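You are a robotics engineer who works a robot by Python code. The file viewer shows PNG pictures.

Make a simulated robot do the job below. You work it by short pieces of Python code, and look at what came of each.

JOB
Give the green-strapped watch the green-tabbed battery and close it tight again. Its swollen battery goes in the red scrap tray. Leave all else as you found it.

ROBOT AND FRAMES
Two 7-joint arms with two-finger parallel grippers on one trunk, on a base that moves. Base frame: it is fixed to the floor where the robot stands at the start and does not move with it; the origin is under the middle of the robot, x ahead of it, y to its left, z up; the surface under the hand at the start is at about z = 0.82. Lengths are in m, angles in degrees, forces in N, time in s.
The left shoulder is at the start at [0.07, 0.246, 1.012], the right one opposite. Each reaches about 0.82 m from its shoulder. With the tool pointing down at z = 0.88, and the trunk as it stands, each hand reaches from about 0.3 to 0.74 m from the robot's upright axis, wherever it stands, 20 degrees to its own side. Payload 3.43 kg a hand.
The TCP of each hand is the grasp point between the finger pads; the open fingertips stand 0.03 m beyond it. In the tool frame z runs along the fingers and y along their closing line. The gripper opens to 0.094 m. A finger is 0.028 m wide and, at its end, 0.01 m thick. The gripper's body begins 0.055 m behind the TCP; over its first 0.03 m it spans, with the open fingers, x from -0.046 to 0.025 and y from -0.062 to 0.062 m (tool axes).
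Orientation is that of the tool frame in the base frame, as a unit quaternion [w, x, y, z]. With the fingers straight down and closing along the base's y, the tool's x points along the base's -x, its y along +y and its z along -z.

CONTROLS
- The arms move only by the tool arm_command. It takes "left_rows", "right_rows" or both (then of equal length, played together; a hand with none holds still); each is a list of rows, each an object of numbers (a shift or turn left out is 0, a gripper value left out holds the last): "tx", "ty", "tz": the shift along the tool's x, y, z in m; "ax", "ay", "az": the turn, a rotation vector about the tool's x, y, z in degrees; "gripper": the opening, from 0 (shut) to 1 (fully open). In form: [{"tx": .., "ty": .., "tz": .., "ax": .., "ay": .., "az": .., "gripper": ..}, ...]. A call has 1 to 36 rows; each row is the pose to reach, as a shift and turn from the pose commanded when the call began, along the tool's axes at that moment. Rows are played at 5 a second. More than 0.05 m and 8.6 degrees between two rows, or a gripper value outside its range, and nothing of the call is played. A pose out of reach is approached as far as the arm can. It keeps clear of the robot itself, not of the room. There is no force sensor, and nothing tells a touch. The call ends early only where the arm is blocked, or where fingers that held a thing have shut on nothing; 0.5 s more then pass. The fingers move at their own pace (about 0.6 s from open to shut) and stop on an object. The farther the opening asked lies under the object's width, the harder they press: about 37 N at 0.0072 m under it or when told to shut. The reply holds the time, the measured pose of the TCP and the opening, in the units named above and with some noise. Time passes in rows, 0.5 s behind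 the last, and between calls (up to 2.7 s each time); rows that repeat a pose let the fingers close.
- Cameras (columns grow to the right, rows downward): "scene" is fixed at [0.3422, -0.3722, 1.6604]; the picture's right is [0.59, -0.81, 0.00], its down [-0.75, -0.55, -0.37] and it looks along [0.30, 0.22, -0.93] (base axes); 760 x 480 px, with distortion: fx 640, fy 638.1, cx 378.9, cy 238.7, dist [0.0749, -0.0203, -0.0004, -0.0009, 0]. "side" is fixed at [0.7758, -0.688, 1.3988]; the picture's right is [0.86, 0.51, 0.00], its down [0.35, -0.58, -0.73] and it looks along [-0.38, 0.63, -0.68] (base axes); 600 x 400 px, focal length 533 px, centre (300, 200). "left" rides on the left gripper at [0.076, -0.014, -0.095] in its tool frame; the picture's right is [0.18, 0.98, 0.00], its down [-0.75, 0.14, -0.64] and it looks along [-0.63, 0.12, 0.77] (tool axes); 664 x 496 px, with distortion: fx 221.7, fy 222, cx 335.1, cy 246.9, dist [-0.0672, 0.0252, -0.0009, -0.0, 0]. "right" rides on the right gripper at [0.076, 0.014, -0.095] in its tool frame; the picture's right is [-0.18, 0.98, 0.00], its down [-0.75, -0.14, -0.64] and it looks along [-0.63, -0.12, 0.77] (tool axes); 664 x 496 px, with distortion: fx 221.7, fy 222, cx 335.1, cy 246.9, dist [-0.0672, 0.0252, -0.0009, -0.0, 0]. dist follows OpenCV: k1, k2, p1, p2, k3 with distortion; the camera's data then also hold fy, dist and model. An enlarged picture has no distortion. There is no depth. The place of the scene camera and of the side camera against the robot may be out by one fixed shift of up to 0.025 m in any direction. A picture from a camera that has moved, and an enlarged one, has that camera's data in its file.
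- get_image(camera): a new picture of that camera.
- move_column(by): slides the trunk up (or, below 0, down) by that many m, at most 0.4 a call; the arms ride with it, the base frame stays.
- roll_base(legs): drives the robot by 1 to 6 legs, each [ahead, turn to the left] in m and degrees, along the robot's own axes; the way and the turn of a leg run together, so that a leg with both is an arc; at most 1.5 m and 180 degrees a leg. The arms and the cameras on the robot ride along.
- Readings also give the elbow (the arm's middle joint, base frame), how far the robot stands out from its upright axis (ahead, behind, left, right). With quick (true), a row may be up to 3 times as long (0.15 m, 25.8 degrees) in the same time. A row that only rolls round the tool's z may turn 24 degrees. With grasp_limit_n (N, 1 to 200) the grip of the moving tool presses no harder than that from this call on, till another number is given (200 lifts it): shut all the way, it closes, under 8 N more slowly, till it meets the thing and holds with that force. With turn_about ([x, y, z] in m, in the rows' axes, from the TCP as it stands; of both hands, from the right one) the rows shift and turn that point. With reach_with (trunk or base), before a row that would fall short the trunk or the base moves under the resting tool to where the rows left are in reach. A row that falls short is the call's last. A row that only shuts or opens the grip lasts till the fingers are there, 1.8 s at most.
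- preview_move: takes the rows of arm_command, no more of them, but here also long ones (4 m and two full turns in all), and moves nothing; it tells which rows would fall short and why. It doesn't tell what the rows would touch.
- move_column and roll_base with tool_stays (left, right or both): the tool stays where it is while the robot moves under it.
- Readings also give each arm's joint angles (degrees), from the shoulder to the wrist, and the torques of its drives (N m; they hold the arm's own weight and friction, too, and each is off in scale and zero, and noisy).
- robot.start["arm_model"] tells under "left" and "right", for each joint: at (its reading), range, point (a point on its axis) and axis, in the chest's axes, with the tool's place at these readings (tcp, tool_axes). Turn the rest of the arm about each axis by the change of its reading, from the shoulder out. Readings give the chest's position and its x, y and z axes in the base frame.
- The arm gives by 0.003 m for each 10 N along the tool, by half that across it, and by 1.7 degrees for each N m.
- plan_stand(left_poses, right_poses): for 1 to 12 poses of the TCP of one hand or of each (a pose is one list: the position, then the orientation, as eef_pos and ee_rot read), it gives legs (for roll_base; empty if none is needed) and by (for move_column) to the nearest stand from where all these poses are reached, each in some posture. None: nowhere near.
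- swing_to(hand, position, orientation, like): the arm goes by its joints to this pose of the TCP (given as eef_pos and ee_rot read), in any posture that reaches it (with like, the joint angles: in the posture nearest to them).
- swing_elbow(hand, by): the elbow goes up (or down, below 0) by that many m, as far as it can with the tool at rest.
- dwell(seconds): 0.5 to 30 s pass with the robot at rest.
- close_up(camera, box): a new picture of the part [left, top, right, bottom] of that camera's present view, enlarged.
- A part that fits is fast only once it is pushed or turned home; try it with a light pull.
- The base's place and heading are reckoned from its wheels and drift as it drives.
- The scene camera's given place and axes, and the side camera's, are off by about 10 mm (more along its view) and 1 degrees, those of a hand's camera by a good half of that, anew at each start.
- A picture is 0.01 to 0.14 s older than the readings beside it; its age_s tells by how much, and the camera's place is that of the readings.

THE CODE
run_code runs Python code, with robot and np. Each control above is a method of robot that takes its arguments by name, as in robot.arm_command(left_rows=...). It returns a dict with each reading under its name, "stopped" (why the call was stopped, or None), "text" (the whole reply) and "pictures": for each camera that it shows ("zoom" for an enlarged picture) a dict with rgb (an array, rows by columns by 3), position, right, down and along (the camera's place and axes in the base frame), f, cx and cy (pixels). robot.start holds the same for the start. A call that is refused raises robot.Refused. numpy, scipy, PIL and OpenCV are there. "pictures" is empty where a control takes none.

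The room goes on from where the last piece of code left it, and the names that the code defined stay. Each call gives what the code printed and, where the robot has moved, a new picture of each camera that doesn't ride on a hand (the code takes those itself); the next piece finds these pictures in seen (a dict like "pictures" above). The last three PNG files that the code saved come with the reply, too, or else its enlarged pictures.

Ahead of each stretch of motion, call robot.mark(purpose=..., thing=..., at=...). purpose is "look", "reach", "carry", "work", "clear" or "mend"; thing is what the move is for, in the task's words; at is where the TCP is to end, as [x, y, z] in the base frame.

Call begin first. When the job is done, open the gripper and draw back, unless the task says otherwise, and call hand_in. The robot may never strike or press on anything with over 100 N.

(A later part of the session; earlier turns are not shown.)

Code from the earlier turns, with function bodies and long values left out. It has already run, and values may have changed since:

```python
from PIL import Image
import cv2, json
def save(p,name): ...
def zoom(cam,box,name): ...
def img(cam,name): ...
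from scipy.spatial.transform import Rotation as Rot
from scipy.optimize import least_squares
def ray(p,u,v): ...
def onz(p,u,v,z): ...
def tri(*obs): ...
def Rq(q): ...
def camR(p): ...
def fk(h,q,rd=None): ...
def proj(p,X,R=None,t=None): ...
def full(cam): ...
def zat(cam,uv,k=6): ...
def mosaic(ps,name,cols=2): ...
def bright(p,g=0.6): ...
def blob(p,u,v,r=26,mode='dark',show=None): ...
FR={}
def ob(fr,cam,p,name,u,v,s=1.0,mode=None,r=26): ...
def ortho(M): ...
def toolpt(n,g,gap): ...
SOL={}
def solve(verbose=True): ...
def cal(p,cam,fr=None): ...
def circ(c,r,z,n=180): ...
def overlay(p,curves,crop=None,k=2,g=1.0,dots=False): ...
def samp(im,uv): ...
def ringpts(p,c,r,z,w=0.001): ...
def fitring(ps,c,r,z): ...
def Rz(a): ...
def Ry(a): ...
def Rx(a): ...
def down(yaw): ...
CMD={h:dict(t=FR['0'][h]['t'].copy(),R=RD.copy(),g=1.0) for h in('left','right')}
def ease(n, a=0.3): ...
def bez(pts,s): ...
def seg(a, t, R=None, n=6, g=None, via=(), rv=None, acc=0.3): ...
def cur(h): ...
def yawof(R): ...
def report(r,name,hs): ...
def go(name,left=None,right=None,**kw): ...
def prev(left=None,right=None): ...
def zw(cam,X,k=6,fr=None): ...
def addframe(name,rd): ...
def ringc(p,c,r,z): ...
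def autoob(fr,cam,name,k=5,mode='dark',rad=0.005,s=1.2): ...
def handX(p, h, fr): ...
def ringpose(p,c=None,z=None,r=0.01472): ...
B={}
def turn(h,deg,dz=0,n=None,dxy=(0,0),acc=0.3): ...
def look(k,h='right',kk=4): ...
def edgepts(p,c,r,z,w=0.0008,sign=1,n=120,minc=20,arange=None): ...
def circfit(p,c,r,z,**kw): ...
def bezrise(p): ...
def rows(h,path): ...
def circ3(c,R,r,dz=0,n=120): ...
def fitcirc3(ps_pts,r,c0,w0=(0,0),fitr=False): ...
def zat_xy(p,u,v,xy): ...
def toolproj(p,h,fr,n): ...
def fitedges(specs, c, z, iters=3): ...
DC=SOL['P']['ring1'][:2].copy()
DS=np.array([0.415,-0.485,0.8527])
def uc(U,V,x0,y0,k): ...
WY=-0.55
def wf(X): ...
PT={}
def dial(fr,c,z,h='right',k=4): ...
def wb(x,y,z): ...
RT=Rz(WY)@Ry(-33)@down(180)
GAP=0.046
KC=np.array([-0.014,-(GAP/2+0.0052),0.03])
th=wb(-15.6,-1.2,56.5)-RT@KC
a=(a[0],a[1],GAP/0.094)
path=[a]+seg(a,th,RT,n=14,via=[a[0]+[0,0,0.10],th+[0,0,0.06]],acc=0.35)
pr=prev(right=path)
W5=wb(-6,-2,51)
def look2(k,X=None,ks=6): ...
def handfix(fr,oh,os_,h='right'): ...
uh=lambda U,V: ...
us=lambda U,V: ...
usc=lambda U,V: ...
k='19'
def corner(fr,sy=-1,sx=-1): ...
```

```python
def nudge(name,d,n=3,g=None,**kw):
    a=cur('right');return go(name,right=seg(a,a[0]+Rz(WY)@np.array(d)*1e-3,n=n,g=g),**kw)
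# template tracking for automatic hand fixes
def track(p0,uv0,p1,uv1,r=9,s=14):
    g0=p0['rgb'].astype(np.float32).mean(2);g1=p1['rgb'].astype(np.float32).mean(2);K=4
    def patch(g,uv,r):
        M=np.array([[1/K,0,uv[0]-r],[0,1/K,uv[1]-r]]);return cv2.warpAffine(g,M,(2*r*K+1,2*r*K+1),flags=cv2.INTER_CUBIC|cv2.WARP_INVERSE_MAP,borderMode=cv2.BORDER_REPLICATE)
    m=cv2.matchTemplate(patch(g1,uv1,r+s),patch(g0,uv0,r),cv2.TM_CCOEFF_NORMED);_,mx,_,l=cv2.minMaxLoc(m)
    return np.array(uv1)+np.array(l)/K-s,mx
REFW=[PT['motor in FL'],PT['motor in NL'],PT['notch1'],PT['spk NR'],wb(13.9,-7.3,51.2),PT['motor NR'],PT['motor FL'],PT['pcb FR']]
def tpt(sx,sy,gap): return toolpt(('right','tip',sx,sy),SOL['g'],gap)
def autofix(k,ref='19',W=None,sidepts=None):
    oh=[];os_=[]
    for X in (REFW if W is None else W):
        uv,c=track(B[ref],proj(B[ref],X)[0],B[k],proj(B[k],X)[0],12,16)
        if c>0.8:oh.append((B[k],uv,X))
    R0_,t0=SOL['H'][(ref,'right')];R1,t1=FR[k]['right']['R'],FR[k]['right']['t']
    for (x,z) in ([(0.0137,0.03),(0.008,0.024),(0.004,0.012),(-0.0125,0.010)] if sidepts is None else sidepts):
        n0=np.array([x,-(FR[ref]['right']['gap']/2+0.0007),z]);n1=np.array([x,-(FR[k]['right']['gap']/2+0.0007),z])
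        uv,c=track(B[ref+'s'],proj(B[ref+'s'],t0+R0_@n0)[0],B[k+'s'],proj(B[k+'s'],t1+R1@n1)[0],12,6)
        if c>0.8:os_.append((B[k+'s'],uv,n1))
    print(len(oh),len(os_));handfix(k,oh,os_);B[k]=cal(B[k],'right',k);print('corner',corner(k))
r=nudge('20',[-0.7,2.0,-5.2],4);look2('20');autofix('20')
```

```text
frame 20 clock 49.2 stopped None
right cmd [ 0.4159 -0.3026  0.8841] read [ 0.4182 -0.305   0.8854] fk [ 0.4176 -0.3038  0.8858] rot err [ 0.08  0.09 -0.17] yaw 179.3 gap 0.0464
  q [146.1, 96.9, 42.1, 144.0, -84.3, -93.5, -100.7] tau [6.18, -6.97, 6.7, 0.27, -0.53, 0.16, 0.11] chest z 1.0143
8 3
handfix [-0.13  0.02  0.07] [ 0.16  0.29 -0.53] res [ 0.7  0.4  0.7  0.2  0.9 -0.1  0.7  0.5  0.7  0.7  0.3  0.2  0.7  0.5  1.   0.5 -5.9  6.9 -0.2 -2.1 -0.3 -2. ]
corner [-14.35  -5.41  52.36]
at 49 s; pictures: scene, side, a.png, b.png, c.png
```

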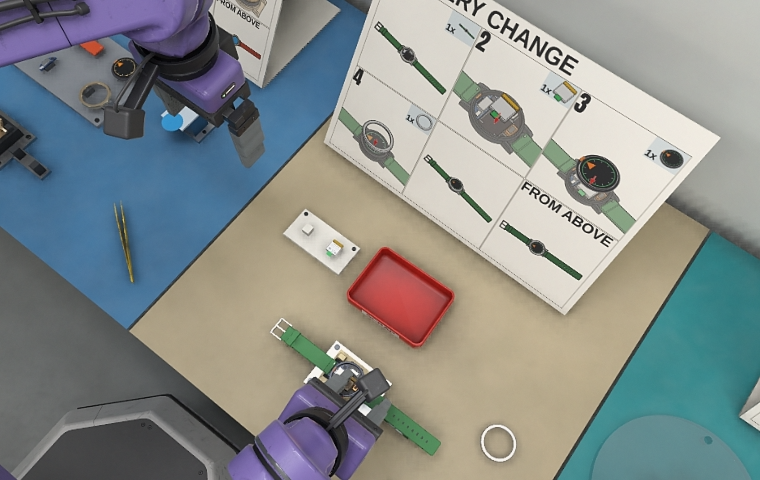

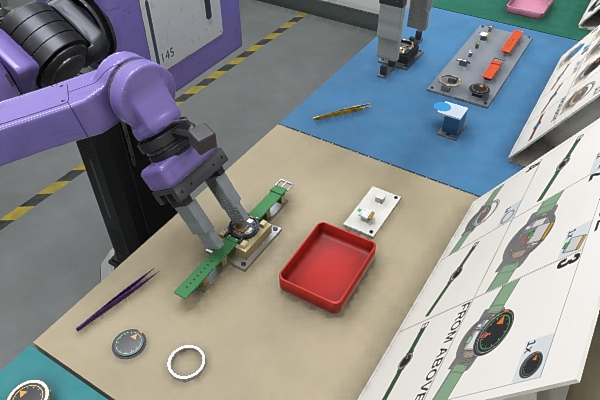

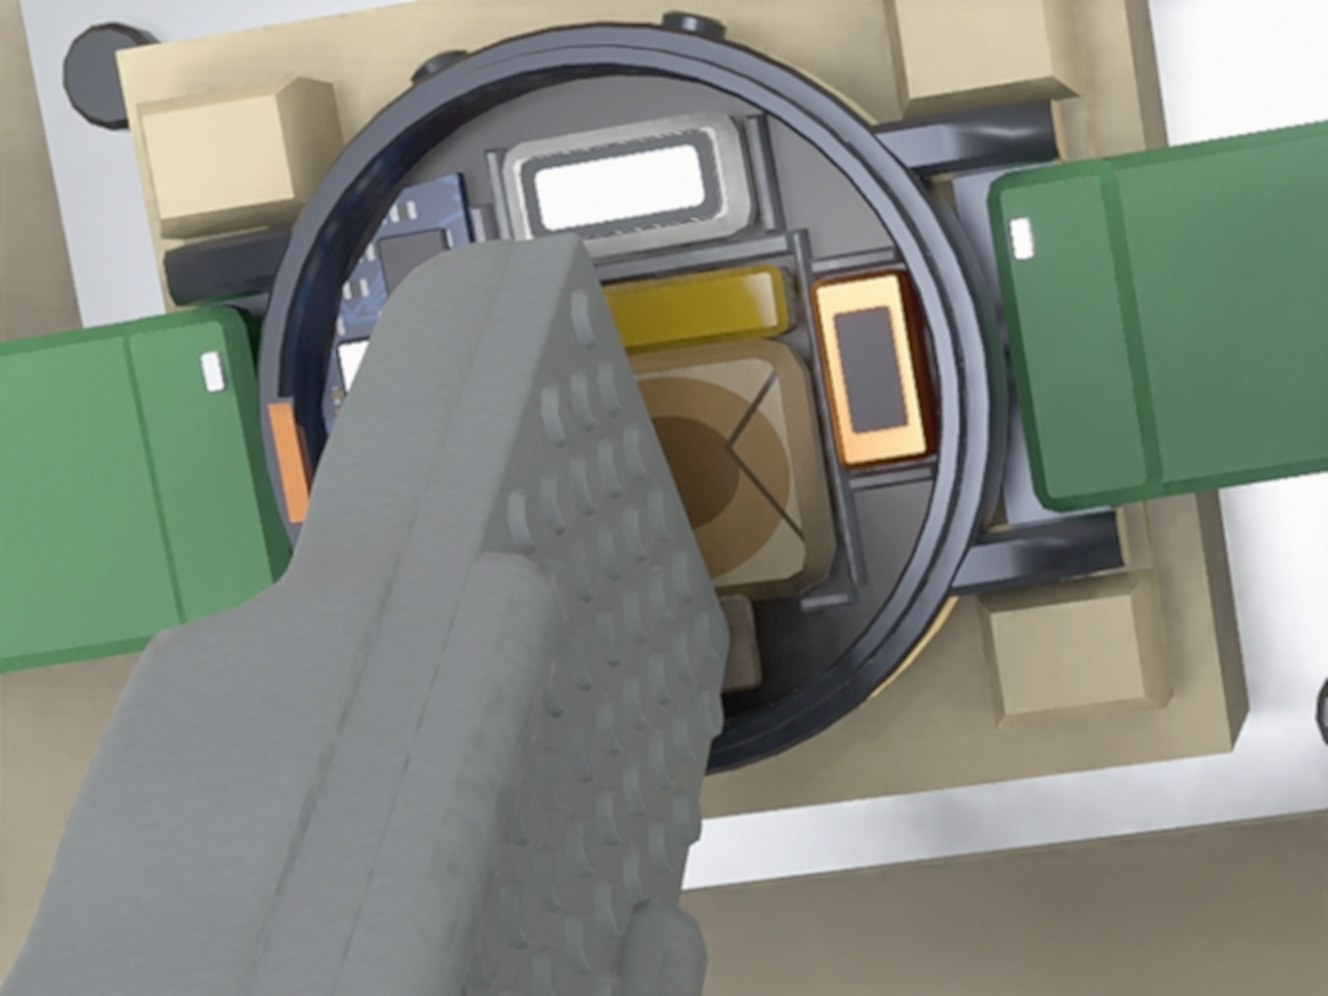

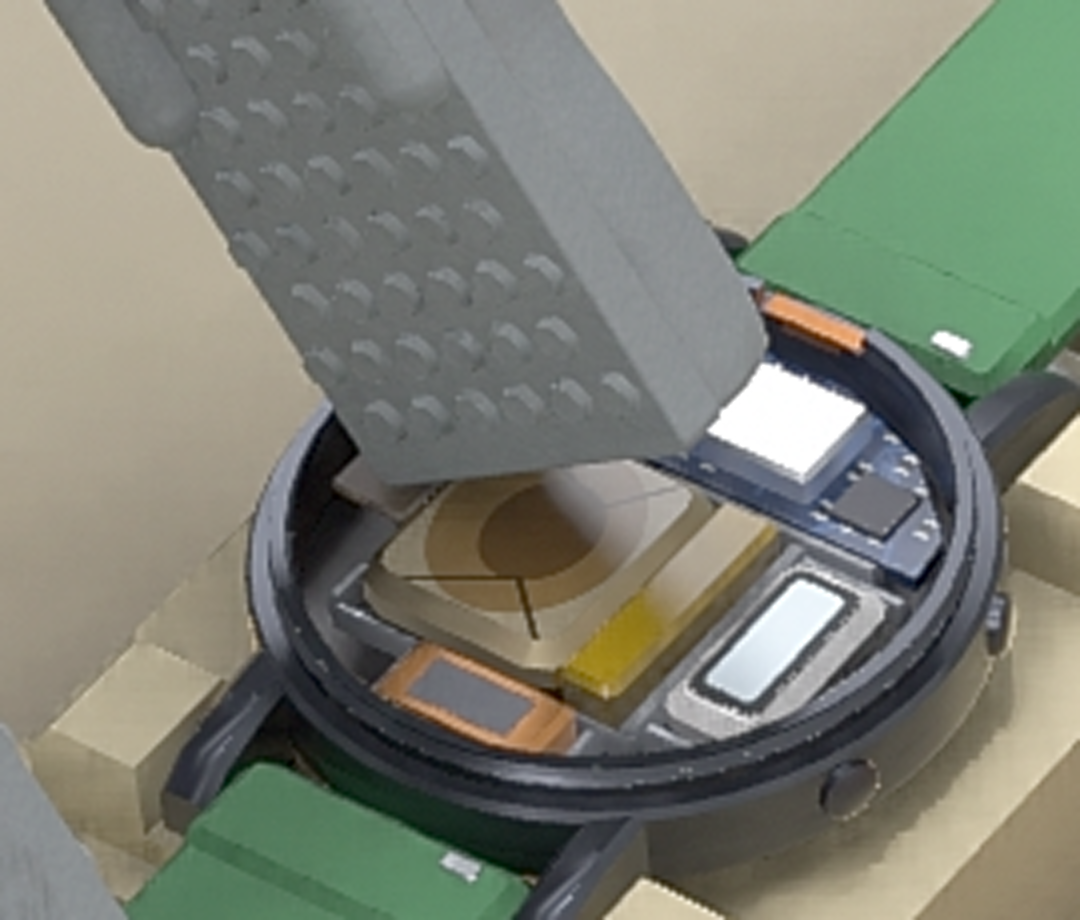

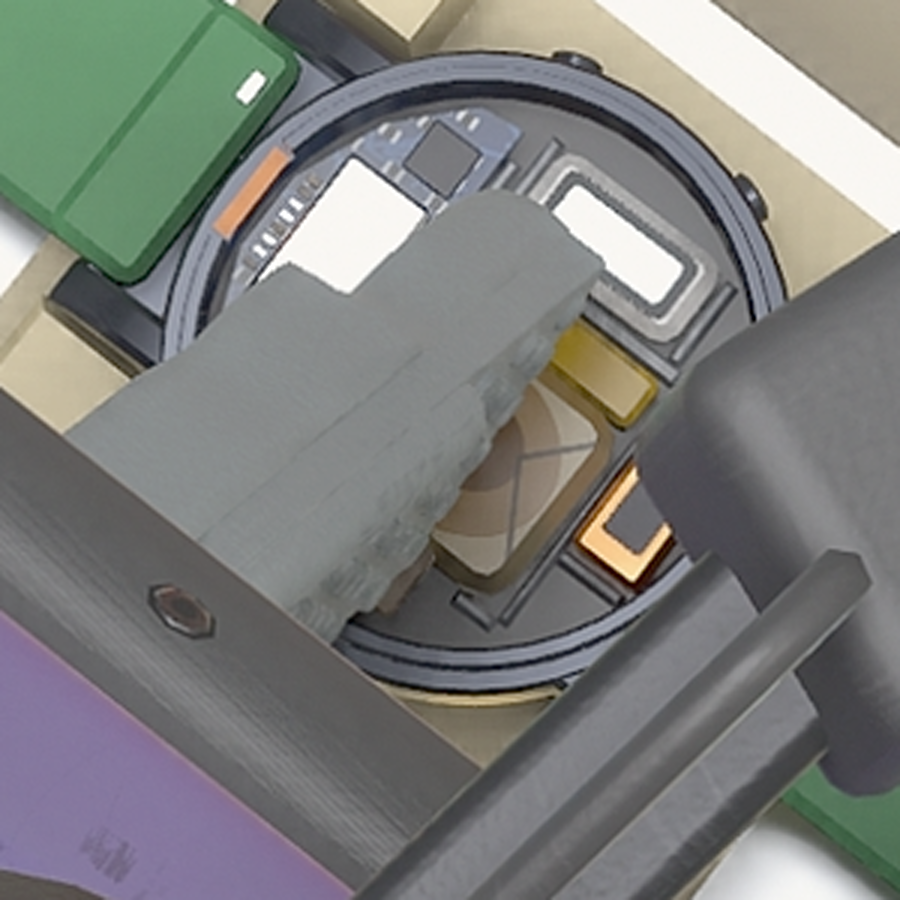

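```python
SP=[(0.008,0.024),(0.004,0.012),(-0.004,0.018),(-0.007,0.024),(0.010,0.010)]
autofix('20',sidepts=SP)
robot.mark(purpose='work',thing='press the tab to tip the swollen battery up out of its bay',at=(CMD['right']['t']+[0.005,0,-0.002]).tolist())
a=cur('right');RT2=Rz(WY)@Ry(-30)@down(180)
kc=a[0]+a[1]@KC+Rz(WY)@np.array([-0.4,0.3,-0.5])*1e-3
r=go('21',right=seg(a,kc-RT2@KC,RT2,n=4));look2('21');autofix('21','20',sidepts=SP)
```

```text
8 3
handfix [0.   0.02 0.  ] [ 0.09  0.23 -1.01] res [ 0.2  0.   0.1 -0.  -0.1 -0.1 -0.1  0.2 -0.2  0.3 -0.2 -0.   0.   0.2 -0.1  0.1 -0.4 -0.4 -0.  -0.1  0.  -0.3]
corner [-14.39  -5.4   51.93]
frame 21 clock 50.5 stopped None
right cmd [ 0.4173 -0.3023  0.8838] read [ 0.4171 -0.3032  0.8847] fk [ 0.4169 -0.303   0.8849] rot err [ 0.17  0.03 -0.18] yaw 179.3 gap 0.0464
  q [146.3, 94.4, 42.3, 142.4, -80.2, -94.4, -100.2] tau [7.17, -7.02, 6.8, -0.42, -0.43, 0.17, 0.02] chest z 1.0143
8 4
handfix [0.02 0.01 0.03] [-0.15  0.62 -0.93] res [-0.1 -0.  -0.1  0.1 -0.1  0.1 -0.2 -0.2 -0.2 -0.1 -0.3  0.1 -0.1  0.2 -0.2  0.1  0.4 -0.1 -0.1 -0.4  0.5 -0.1 -0.2 -0.6]
corner [-17.16  -3.9   51.04]
at 51 s; pictures: scene, side, a.png, b.png, c.png
```

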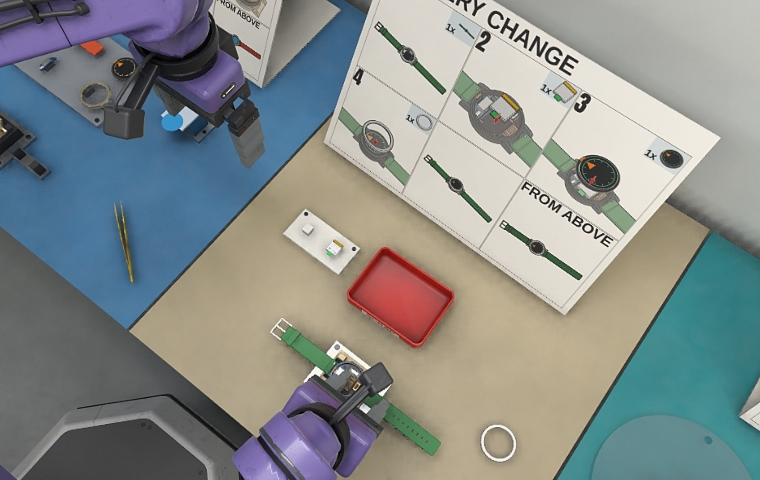

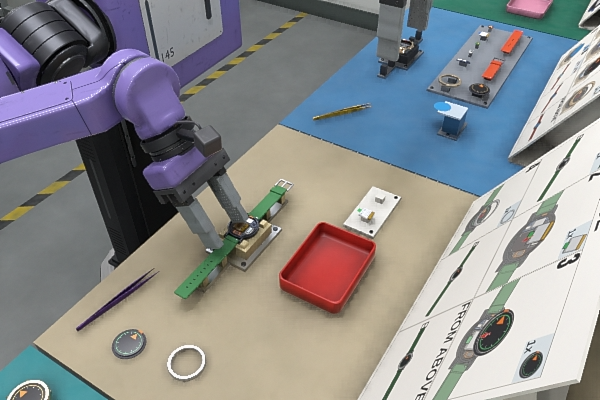

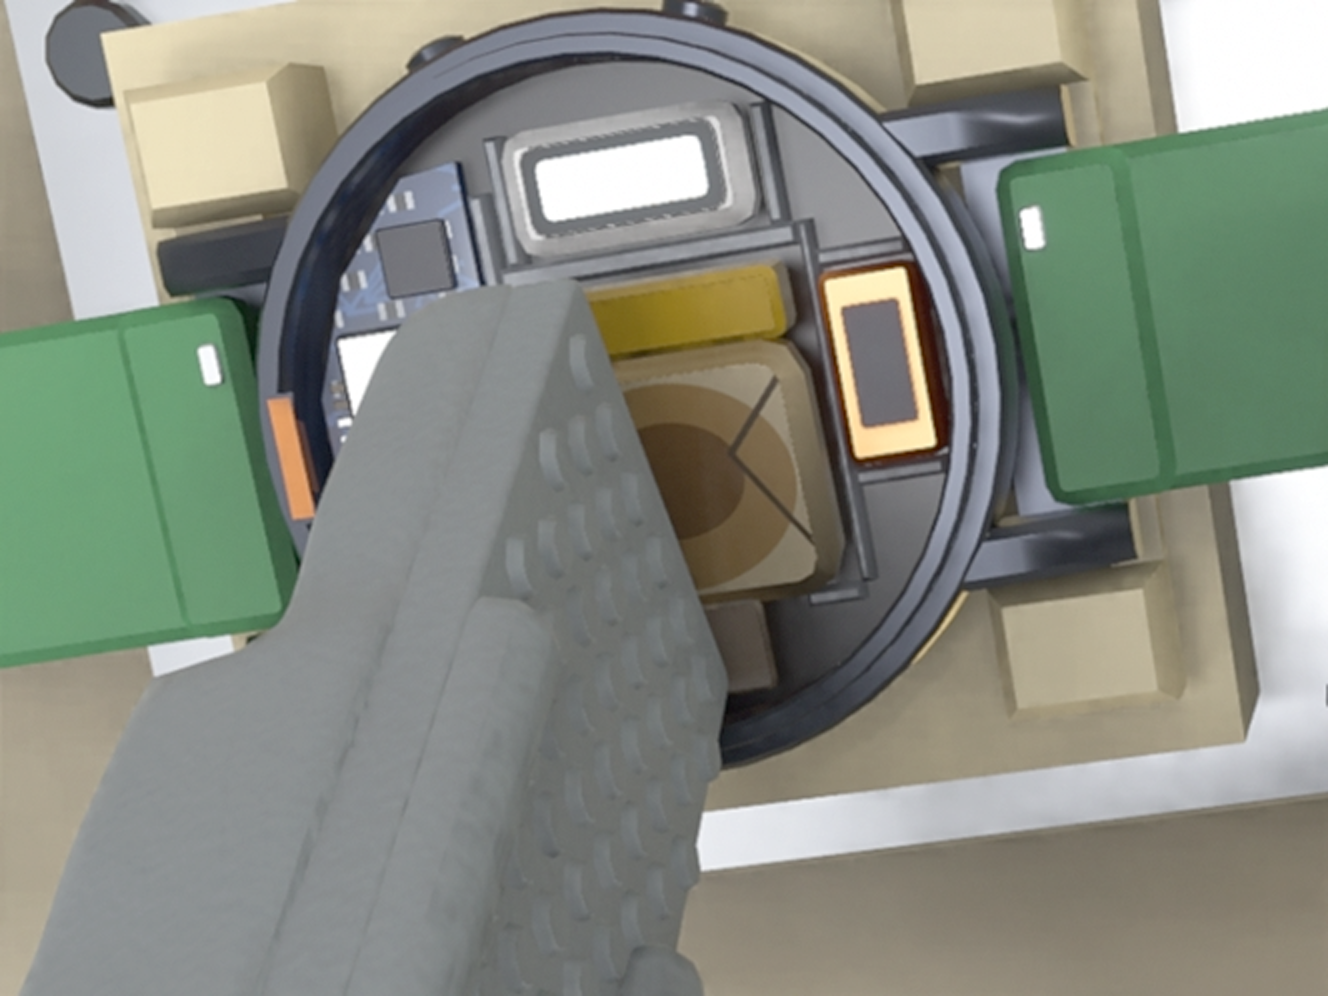

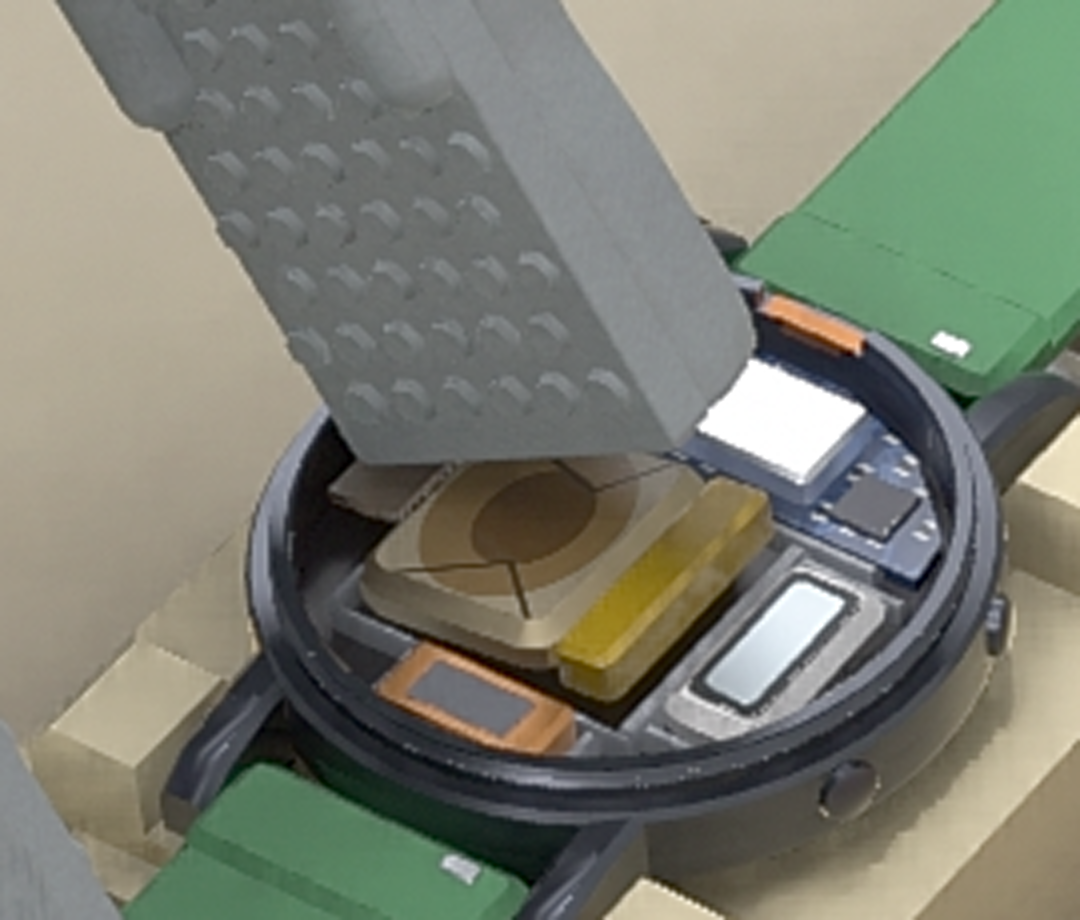

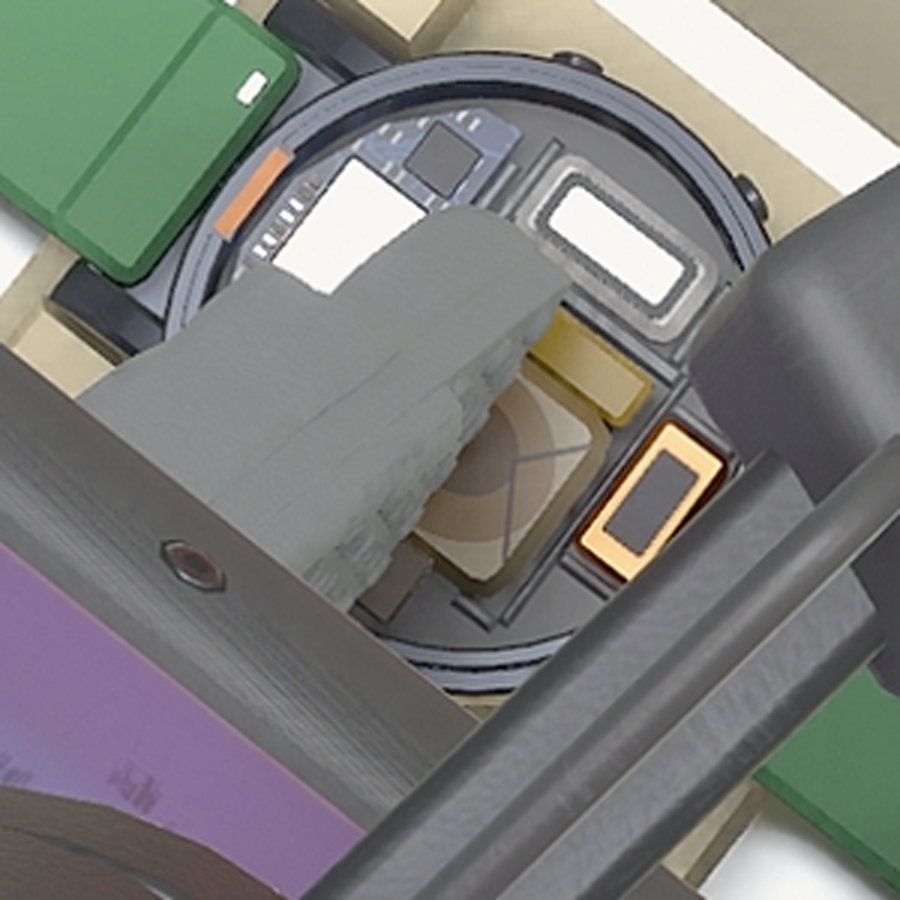

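```python
def bodyfit(obs,c=None):
    c=wb(-12,-2.3,47) if c is None else c
    def f(x):
        R=Rot.from_rotvec(x[:3]).as_matrix();return np.concatenate([proj(p,c+x[3:]+R@(X-c))[0]-uv for p,uv,X in obs])
    s=least_squares(f,np.zeros(6),x_scale=[.01]*3+[1e-3]*3);print('body rot',np.degrees(s.x[:3]).round(1),'shift',(s.x[3:]*1e3).round(2),'res',np.abs(s.fun).max().round(1))
    R=Rot.from_rotvec(s.x[:3]).as_matrix();return lambda X:c+s.x[3:]+R@(X-c)
k='21'
T=bodyfit([(B[k],uh(732,455),PT['bat crease2']),(B[k],uh(777,378),PT['bat top FR']),(B[k],uh(813,541),PT['bat top NR']),(B[k],uh(778,686),PT['tab NR']),
 (B[k+'s'],us(511,562),PT['bat crease2']),(B[k+'s'],us(596,490),PT['bat crease1']),(B[k+'s'],us(528,617),PT['bat top FR']),(B[k+'s'],us(386,571),PT['bat top NR']),(B[k+'s'],us(328,490),PT['tab NR'])])
print(wf(T(PT['tab NR'])),wf(T(PT['gold FR'])))
r=nudge('22',[0.5,-0.2,-1.1],3);look2('22');autofix('22','21',sidepts=SP)
```

```text
body rot [-0.1 -7.4  1.1] shift [-0.01 -0.19 -0.09] res 1.6
[-17.63  -5.56  50.59] [  5.42 -10.16  53.15]
frame 22 clock 51.7 stopped None
right cmd [ 0.4178 -0.3025  0.8827] read [ 0.4184 -0.3025  0.8826] fk [ 0.4172 -0.3027  0.8842] rot err [ 0.22 -0.03 -0.15] yaw 179.3 gap 0.0464
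  q [146.2, 94.4, 42.2, 142.4, -80.5, -94.1, -100.3] tau [6.52, -6.3, 6.78, -0.12, -0.47, 0.09, 0.0] chest z 1.0143
8 4
handfix [-0.01  0.02  0.02] [-0.37 -0.08 -0.95] res [-0.1  0.  -0.1 -0.   0.1  0.1 -0.1  0.1 -0.1  0.1 -0.1  0.  -0.   0.1  0.   0.  -0.  -0.2  0.  -0.2  0.  -0.3  0.  -0.1]
corner [-16.78  -4.21  49.93]
at 52 s; pictures: scene, side, a.png, b.png, c.png
```

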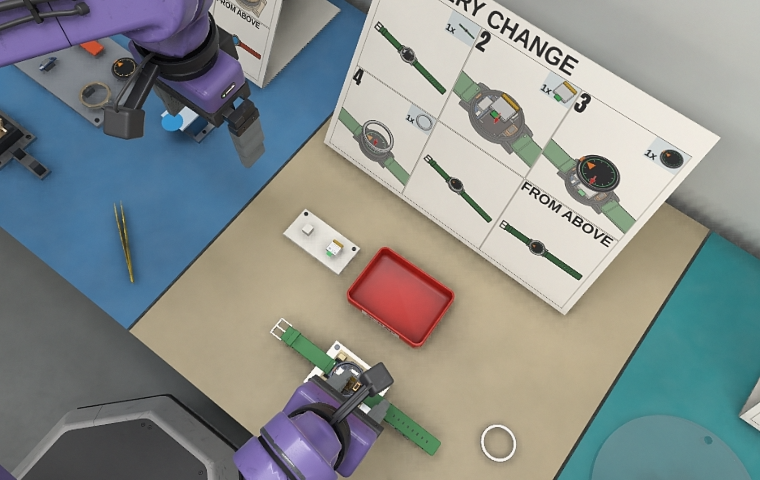

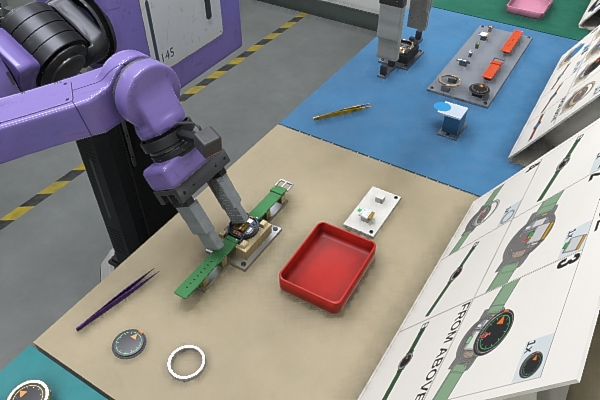

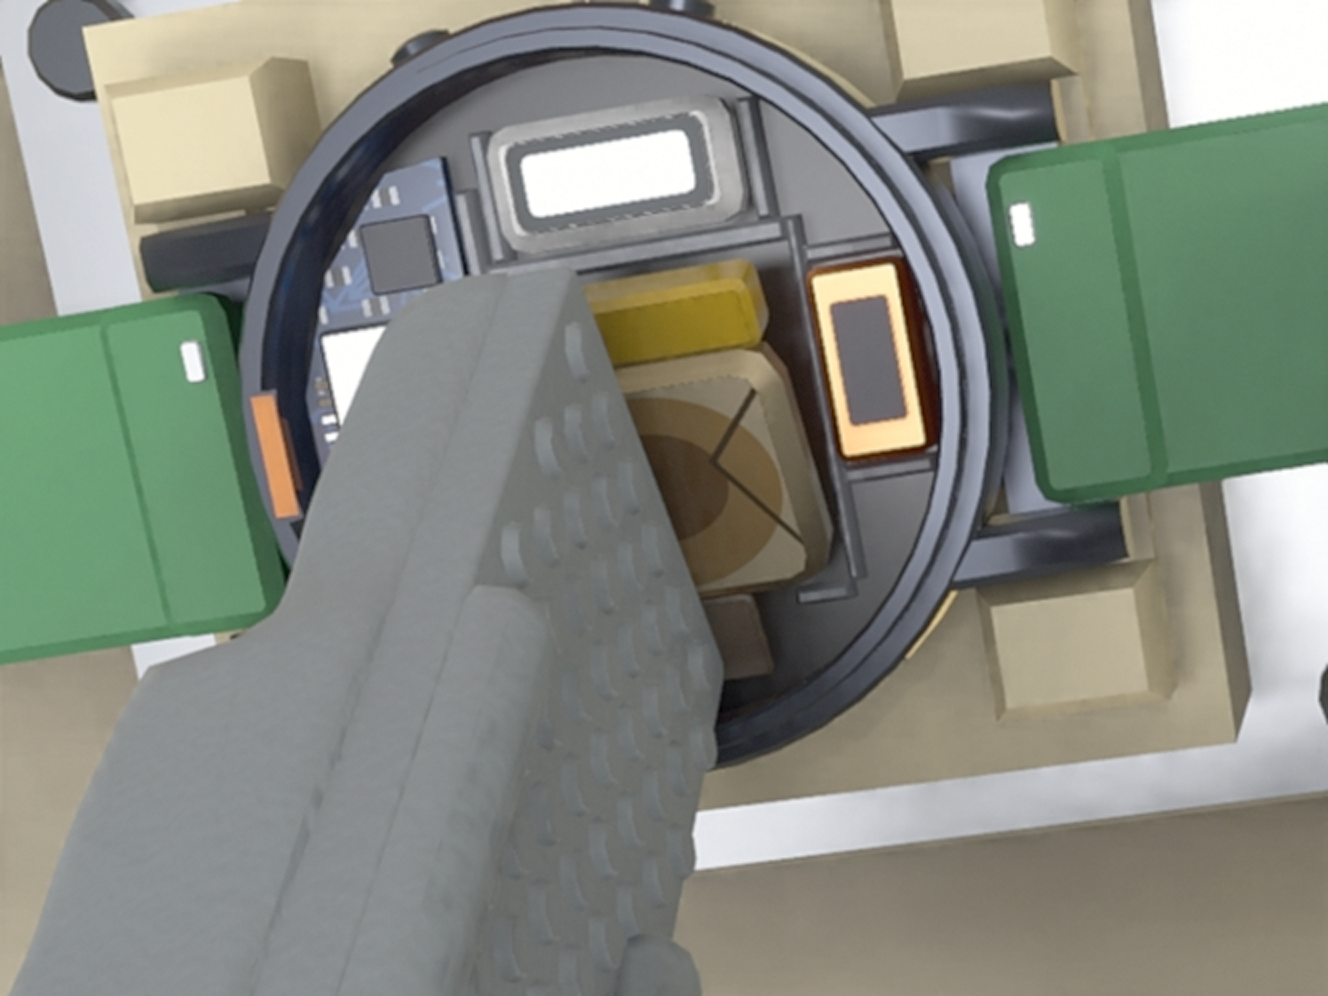

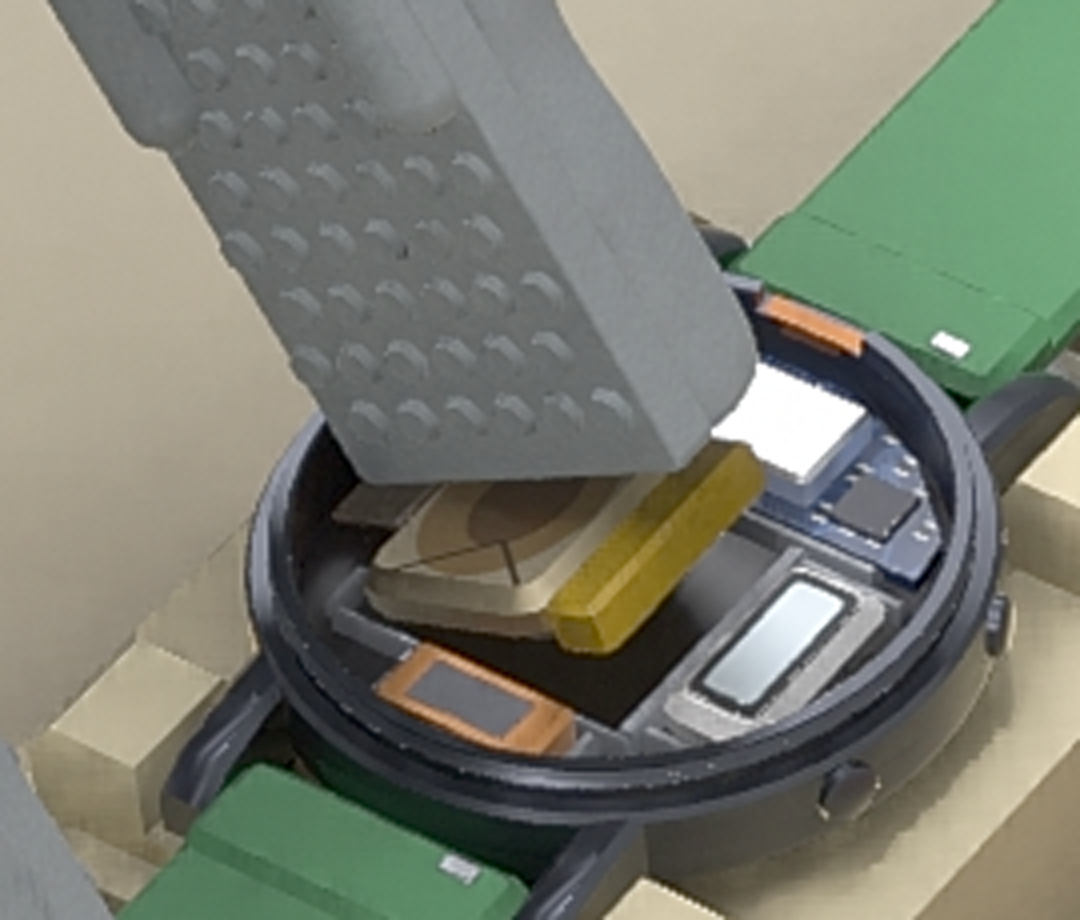

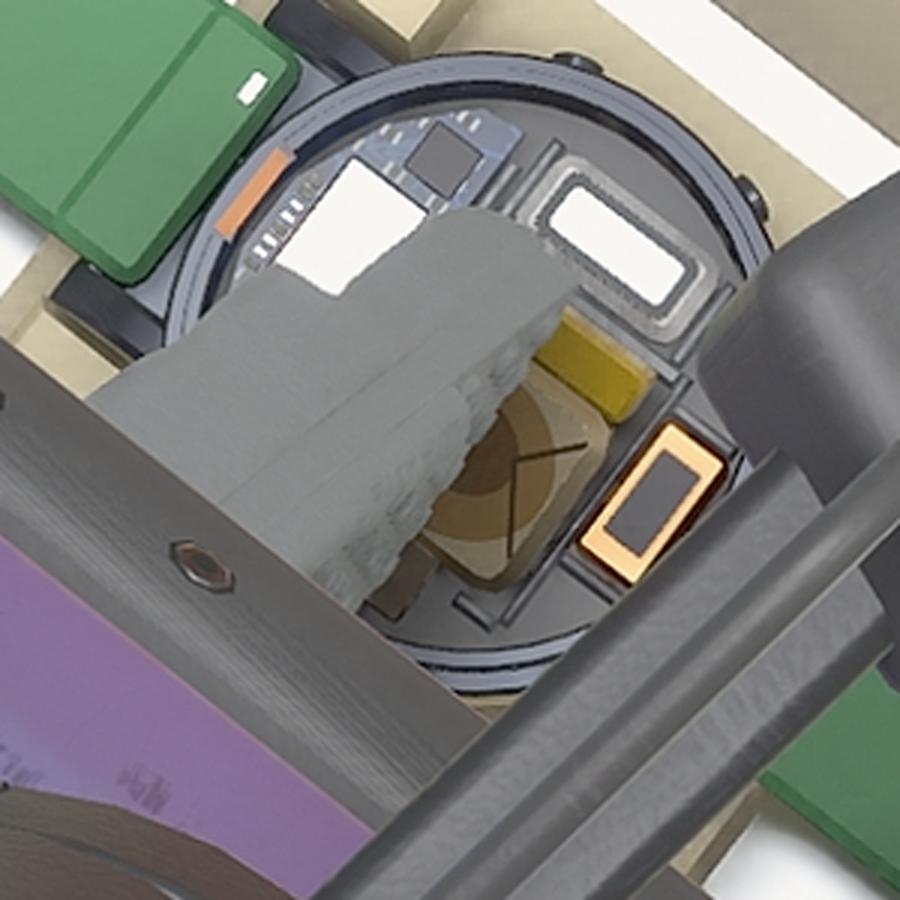

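```python
k='22'
T=bodyfit([(B[k],uh(712,462),PT['bat crease2']),(B[k],uh(754,390),PT['bat top FR']),(B[k],uh(803,541),PT['bat top NR']),(B[k],uh(775,674),PT['tab NR']),
 (B[k+'s'],us(505,541),PT['bat crease2']),(B[k+'s'],us(517,583),PT['bat top FR']),(B[k+'s'],us(392,569),PT['bat top NR']),(B[k+'s'],us(331,514),PT['tab NR'])])
print(wf(T(PT['tab NR'])),wf(T(PT['gold FR'])))
r=nudge('23',[7.2,0,-0.3],7);look2('23');autofix('23','22',sidepts=SP)
```

```text
body rot [  0.5 -21.1   2.3] shift [ 0.97 -0.24 -0.3 ] res 1.0
[-17.27  -5.78  48.91] [ 4.62 -9.93 56.8 ]
frame 23 clock 56.6 stopped None
right cmd [ 0.425  -0.3026  0.8824] read [ 0.4242 -0.3019  0.8827] fk [ 0.4248 -0.3034  0.8842] rot err [ 0.13 -0.06 -0.19] yaw 179.3 gap 0.0464
  q [146.1, 92.4, 41.8, 140.9, -80.9, -92.3, -100.7] tau [6.81, -7.0, 6.91, -0.49, -0.53, 0.2, 0.01] chest z 1.0143
5 4
handfix [0.03 0.   0.02] [-0.37  0.39 -1.31] res [-0.5 -0.2 -0.4 -0.2 -0.4  0.  -0.5  0.2 -0.4  0.2  0.4 -0.5  0.4 -0.5  0.4 -0.6  0.4 -0.3]
corner [-9.54 -4.06 49.62]
at 57 s; pictures: scene, side, a.png, b.png, c.png
```

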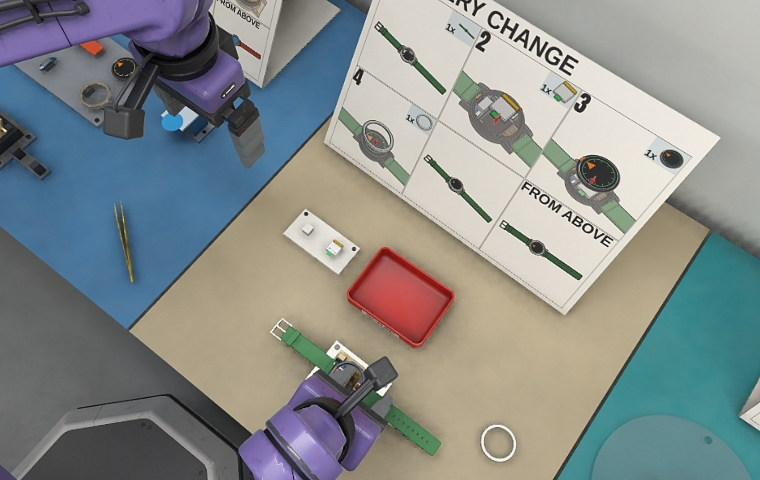

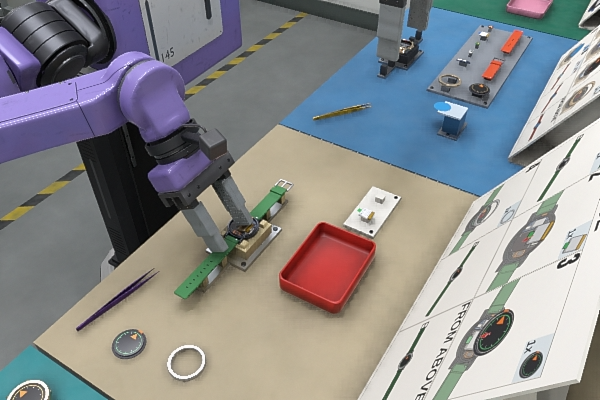

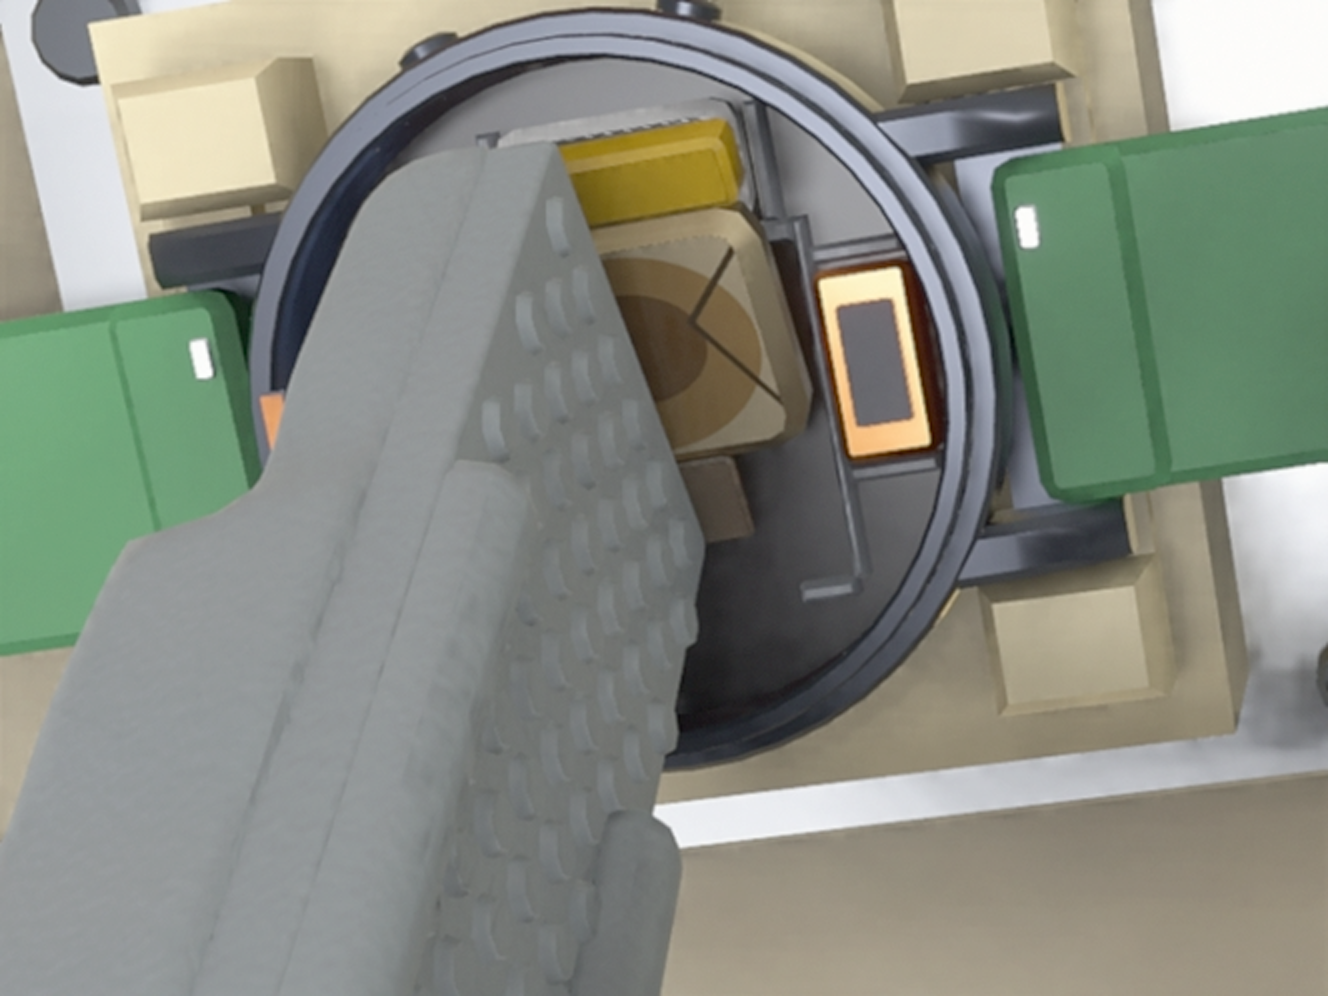

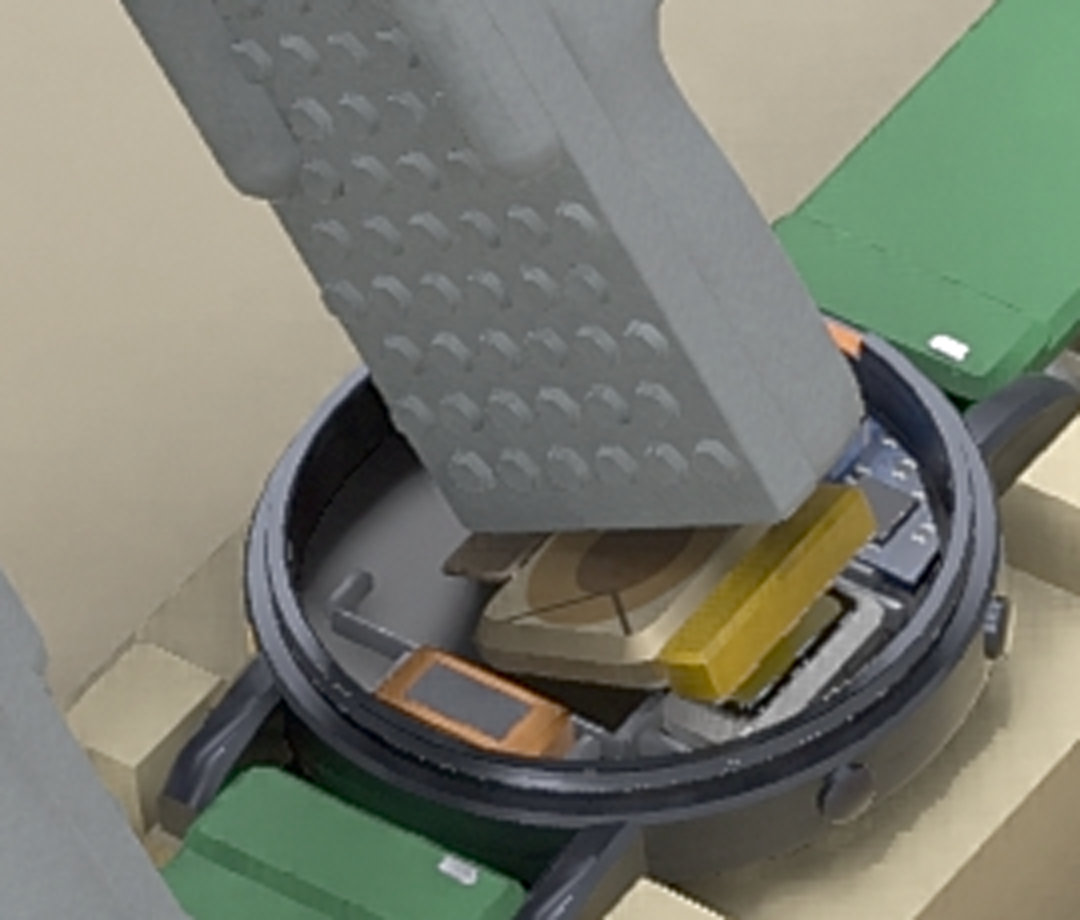

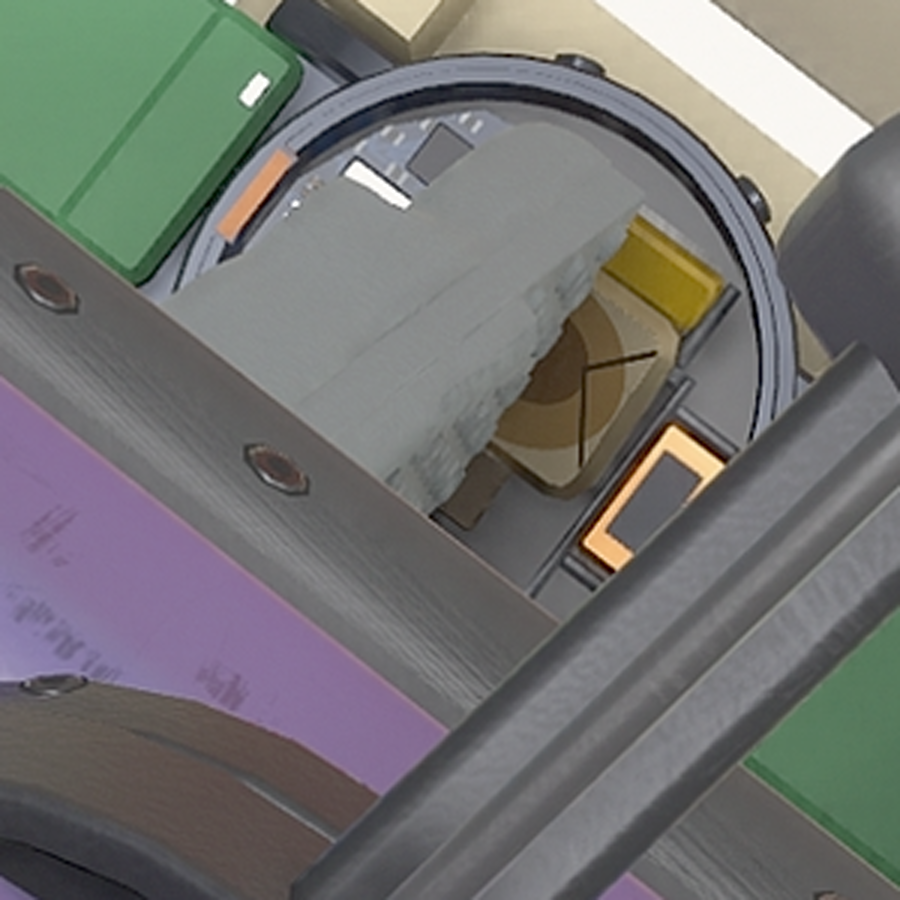

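```python
RV=down(180+WY+1.5)
tg=wb(6,-1.7,85.0)
robot.mark(purpose='reach',thing='swollen battery',at=wb(6,-1.7,83.0).tolist())
a=cur('right')
path=[(a[0]+[0,0,0.0008],a[1],a[2]),(a[0]+[0,0,0.0025],a[1],a[2]),(a[0]+[0,0,0.006],a[1],a[2])]
p2=seg(path[-1],tg,RV,n=8,via=[path[-1][0]+[0.002,0,0.016],tg+[0,0,0.024]],acc=0.25)
path+=[(t,R,a[2] if i<4 else 0.027/0.094) for i,(t,R,g) in enumerate(p2)]
for t,R,g in path:print(wf(t+R@np.array([-0.014,-g*0.047,0.03])),wf(t+R@np.array([0.014,-g*0.047,0.03])))
```

```text
[-9.  -4.3 50.2] [15.25 -4.3  64.2 ]
[-9.  -4.3 51.9] [15.25 -4.3  65.9 ]
[-9.  -4.3 55.4] [15.25 -4.3  69.4 ]
[-9.45 -4.15 57.43] [15.12 -4.12 70.86]
[-9.97 -2.3  62.43] [15.45 -2.18 74.19]
[-9.42  2.4  67.01] [16.91  2.64 76.54]
[-8.23  8.44 69.06] [18.82  8.8  76.28]
[-7.    4.95 68.11] [20.56  5.44 72.98]
[-6.8   9.57 63.68] [21.08 10.18 66.16]
[-7.73 11.31 57.66] [20.25 12.01 58.3 ]
[-8.35 11.43 55.  ] [19.64 12.16 55.  ]
at 57 s; pictures: none, as the robot has not moved
```

```python
r=go('24',right=path);look2('24',wb(2,-2,53))
```

```text
frame 24 clock 59.4 stopped None
right cmd [ 0.4431 -0.2772  0.885 ] read [ 0.4443 -0.2778  0.8855] fk [ 0.4438 -0.2779  0.8863] rot err [-0.14  0.12 -0.03] yaw -179.1 gap 0.0282
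  q [140.2, 60.9, 43.6, 116.5, -40.9, -96.6, -107.2] tau [11.87, -4.67, 7.57, -2.51, -0.02, 0.01, -0.01] chest z 1.0143
at 59 s; pictures: scene, side, a.png, b.png, c.png
```

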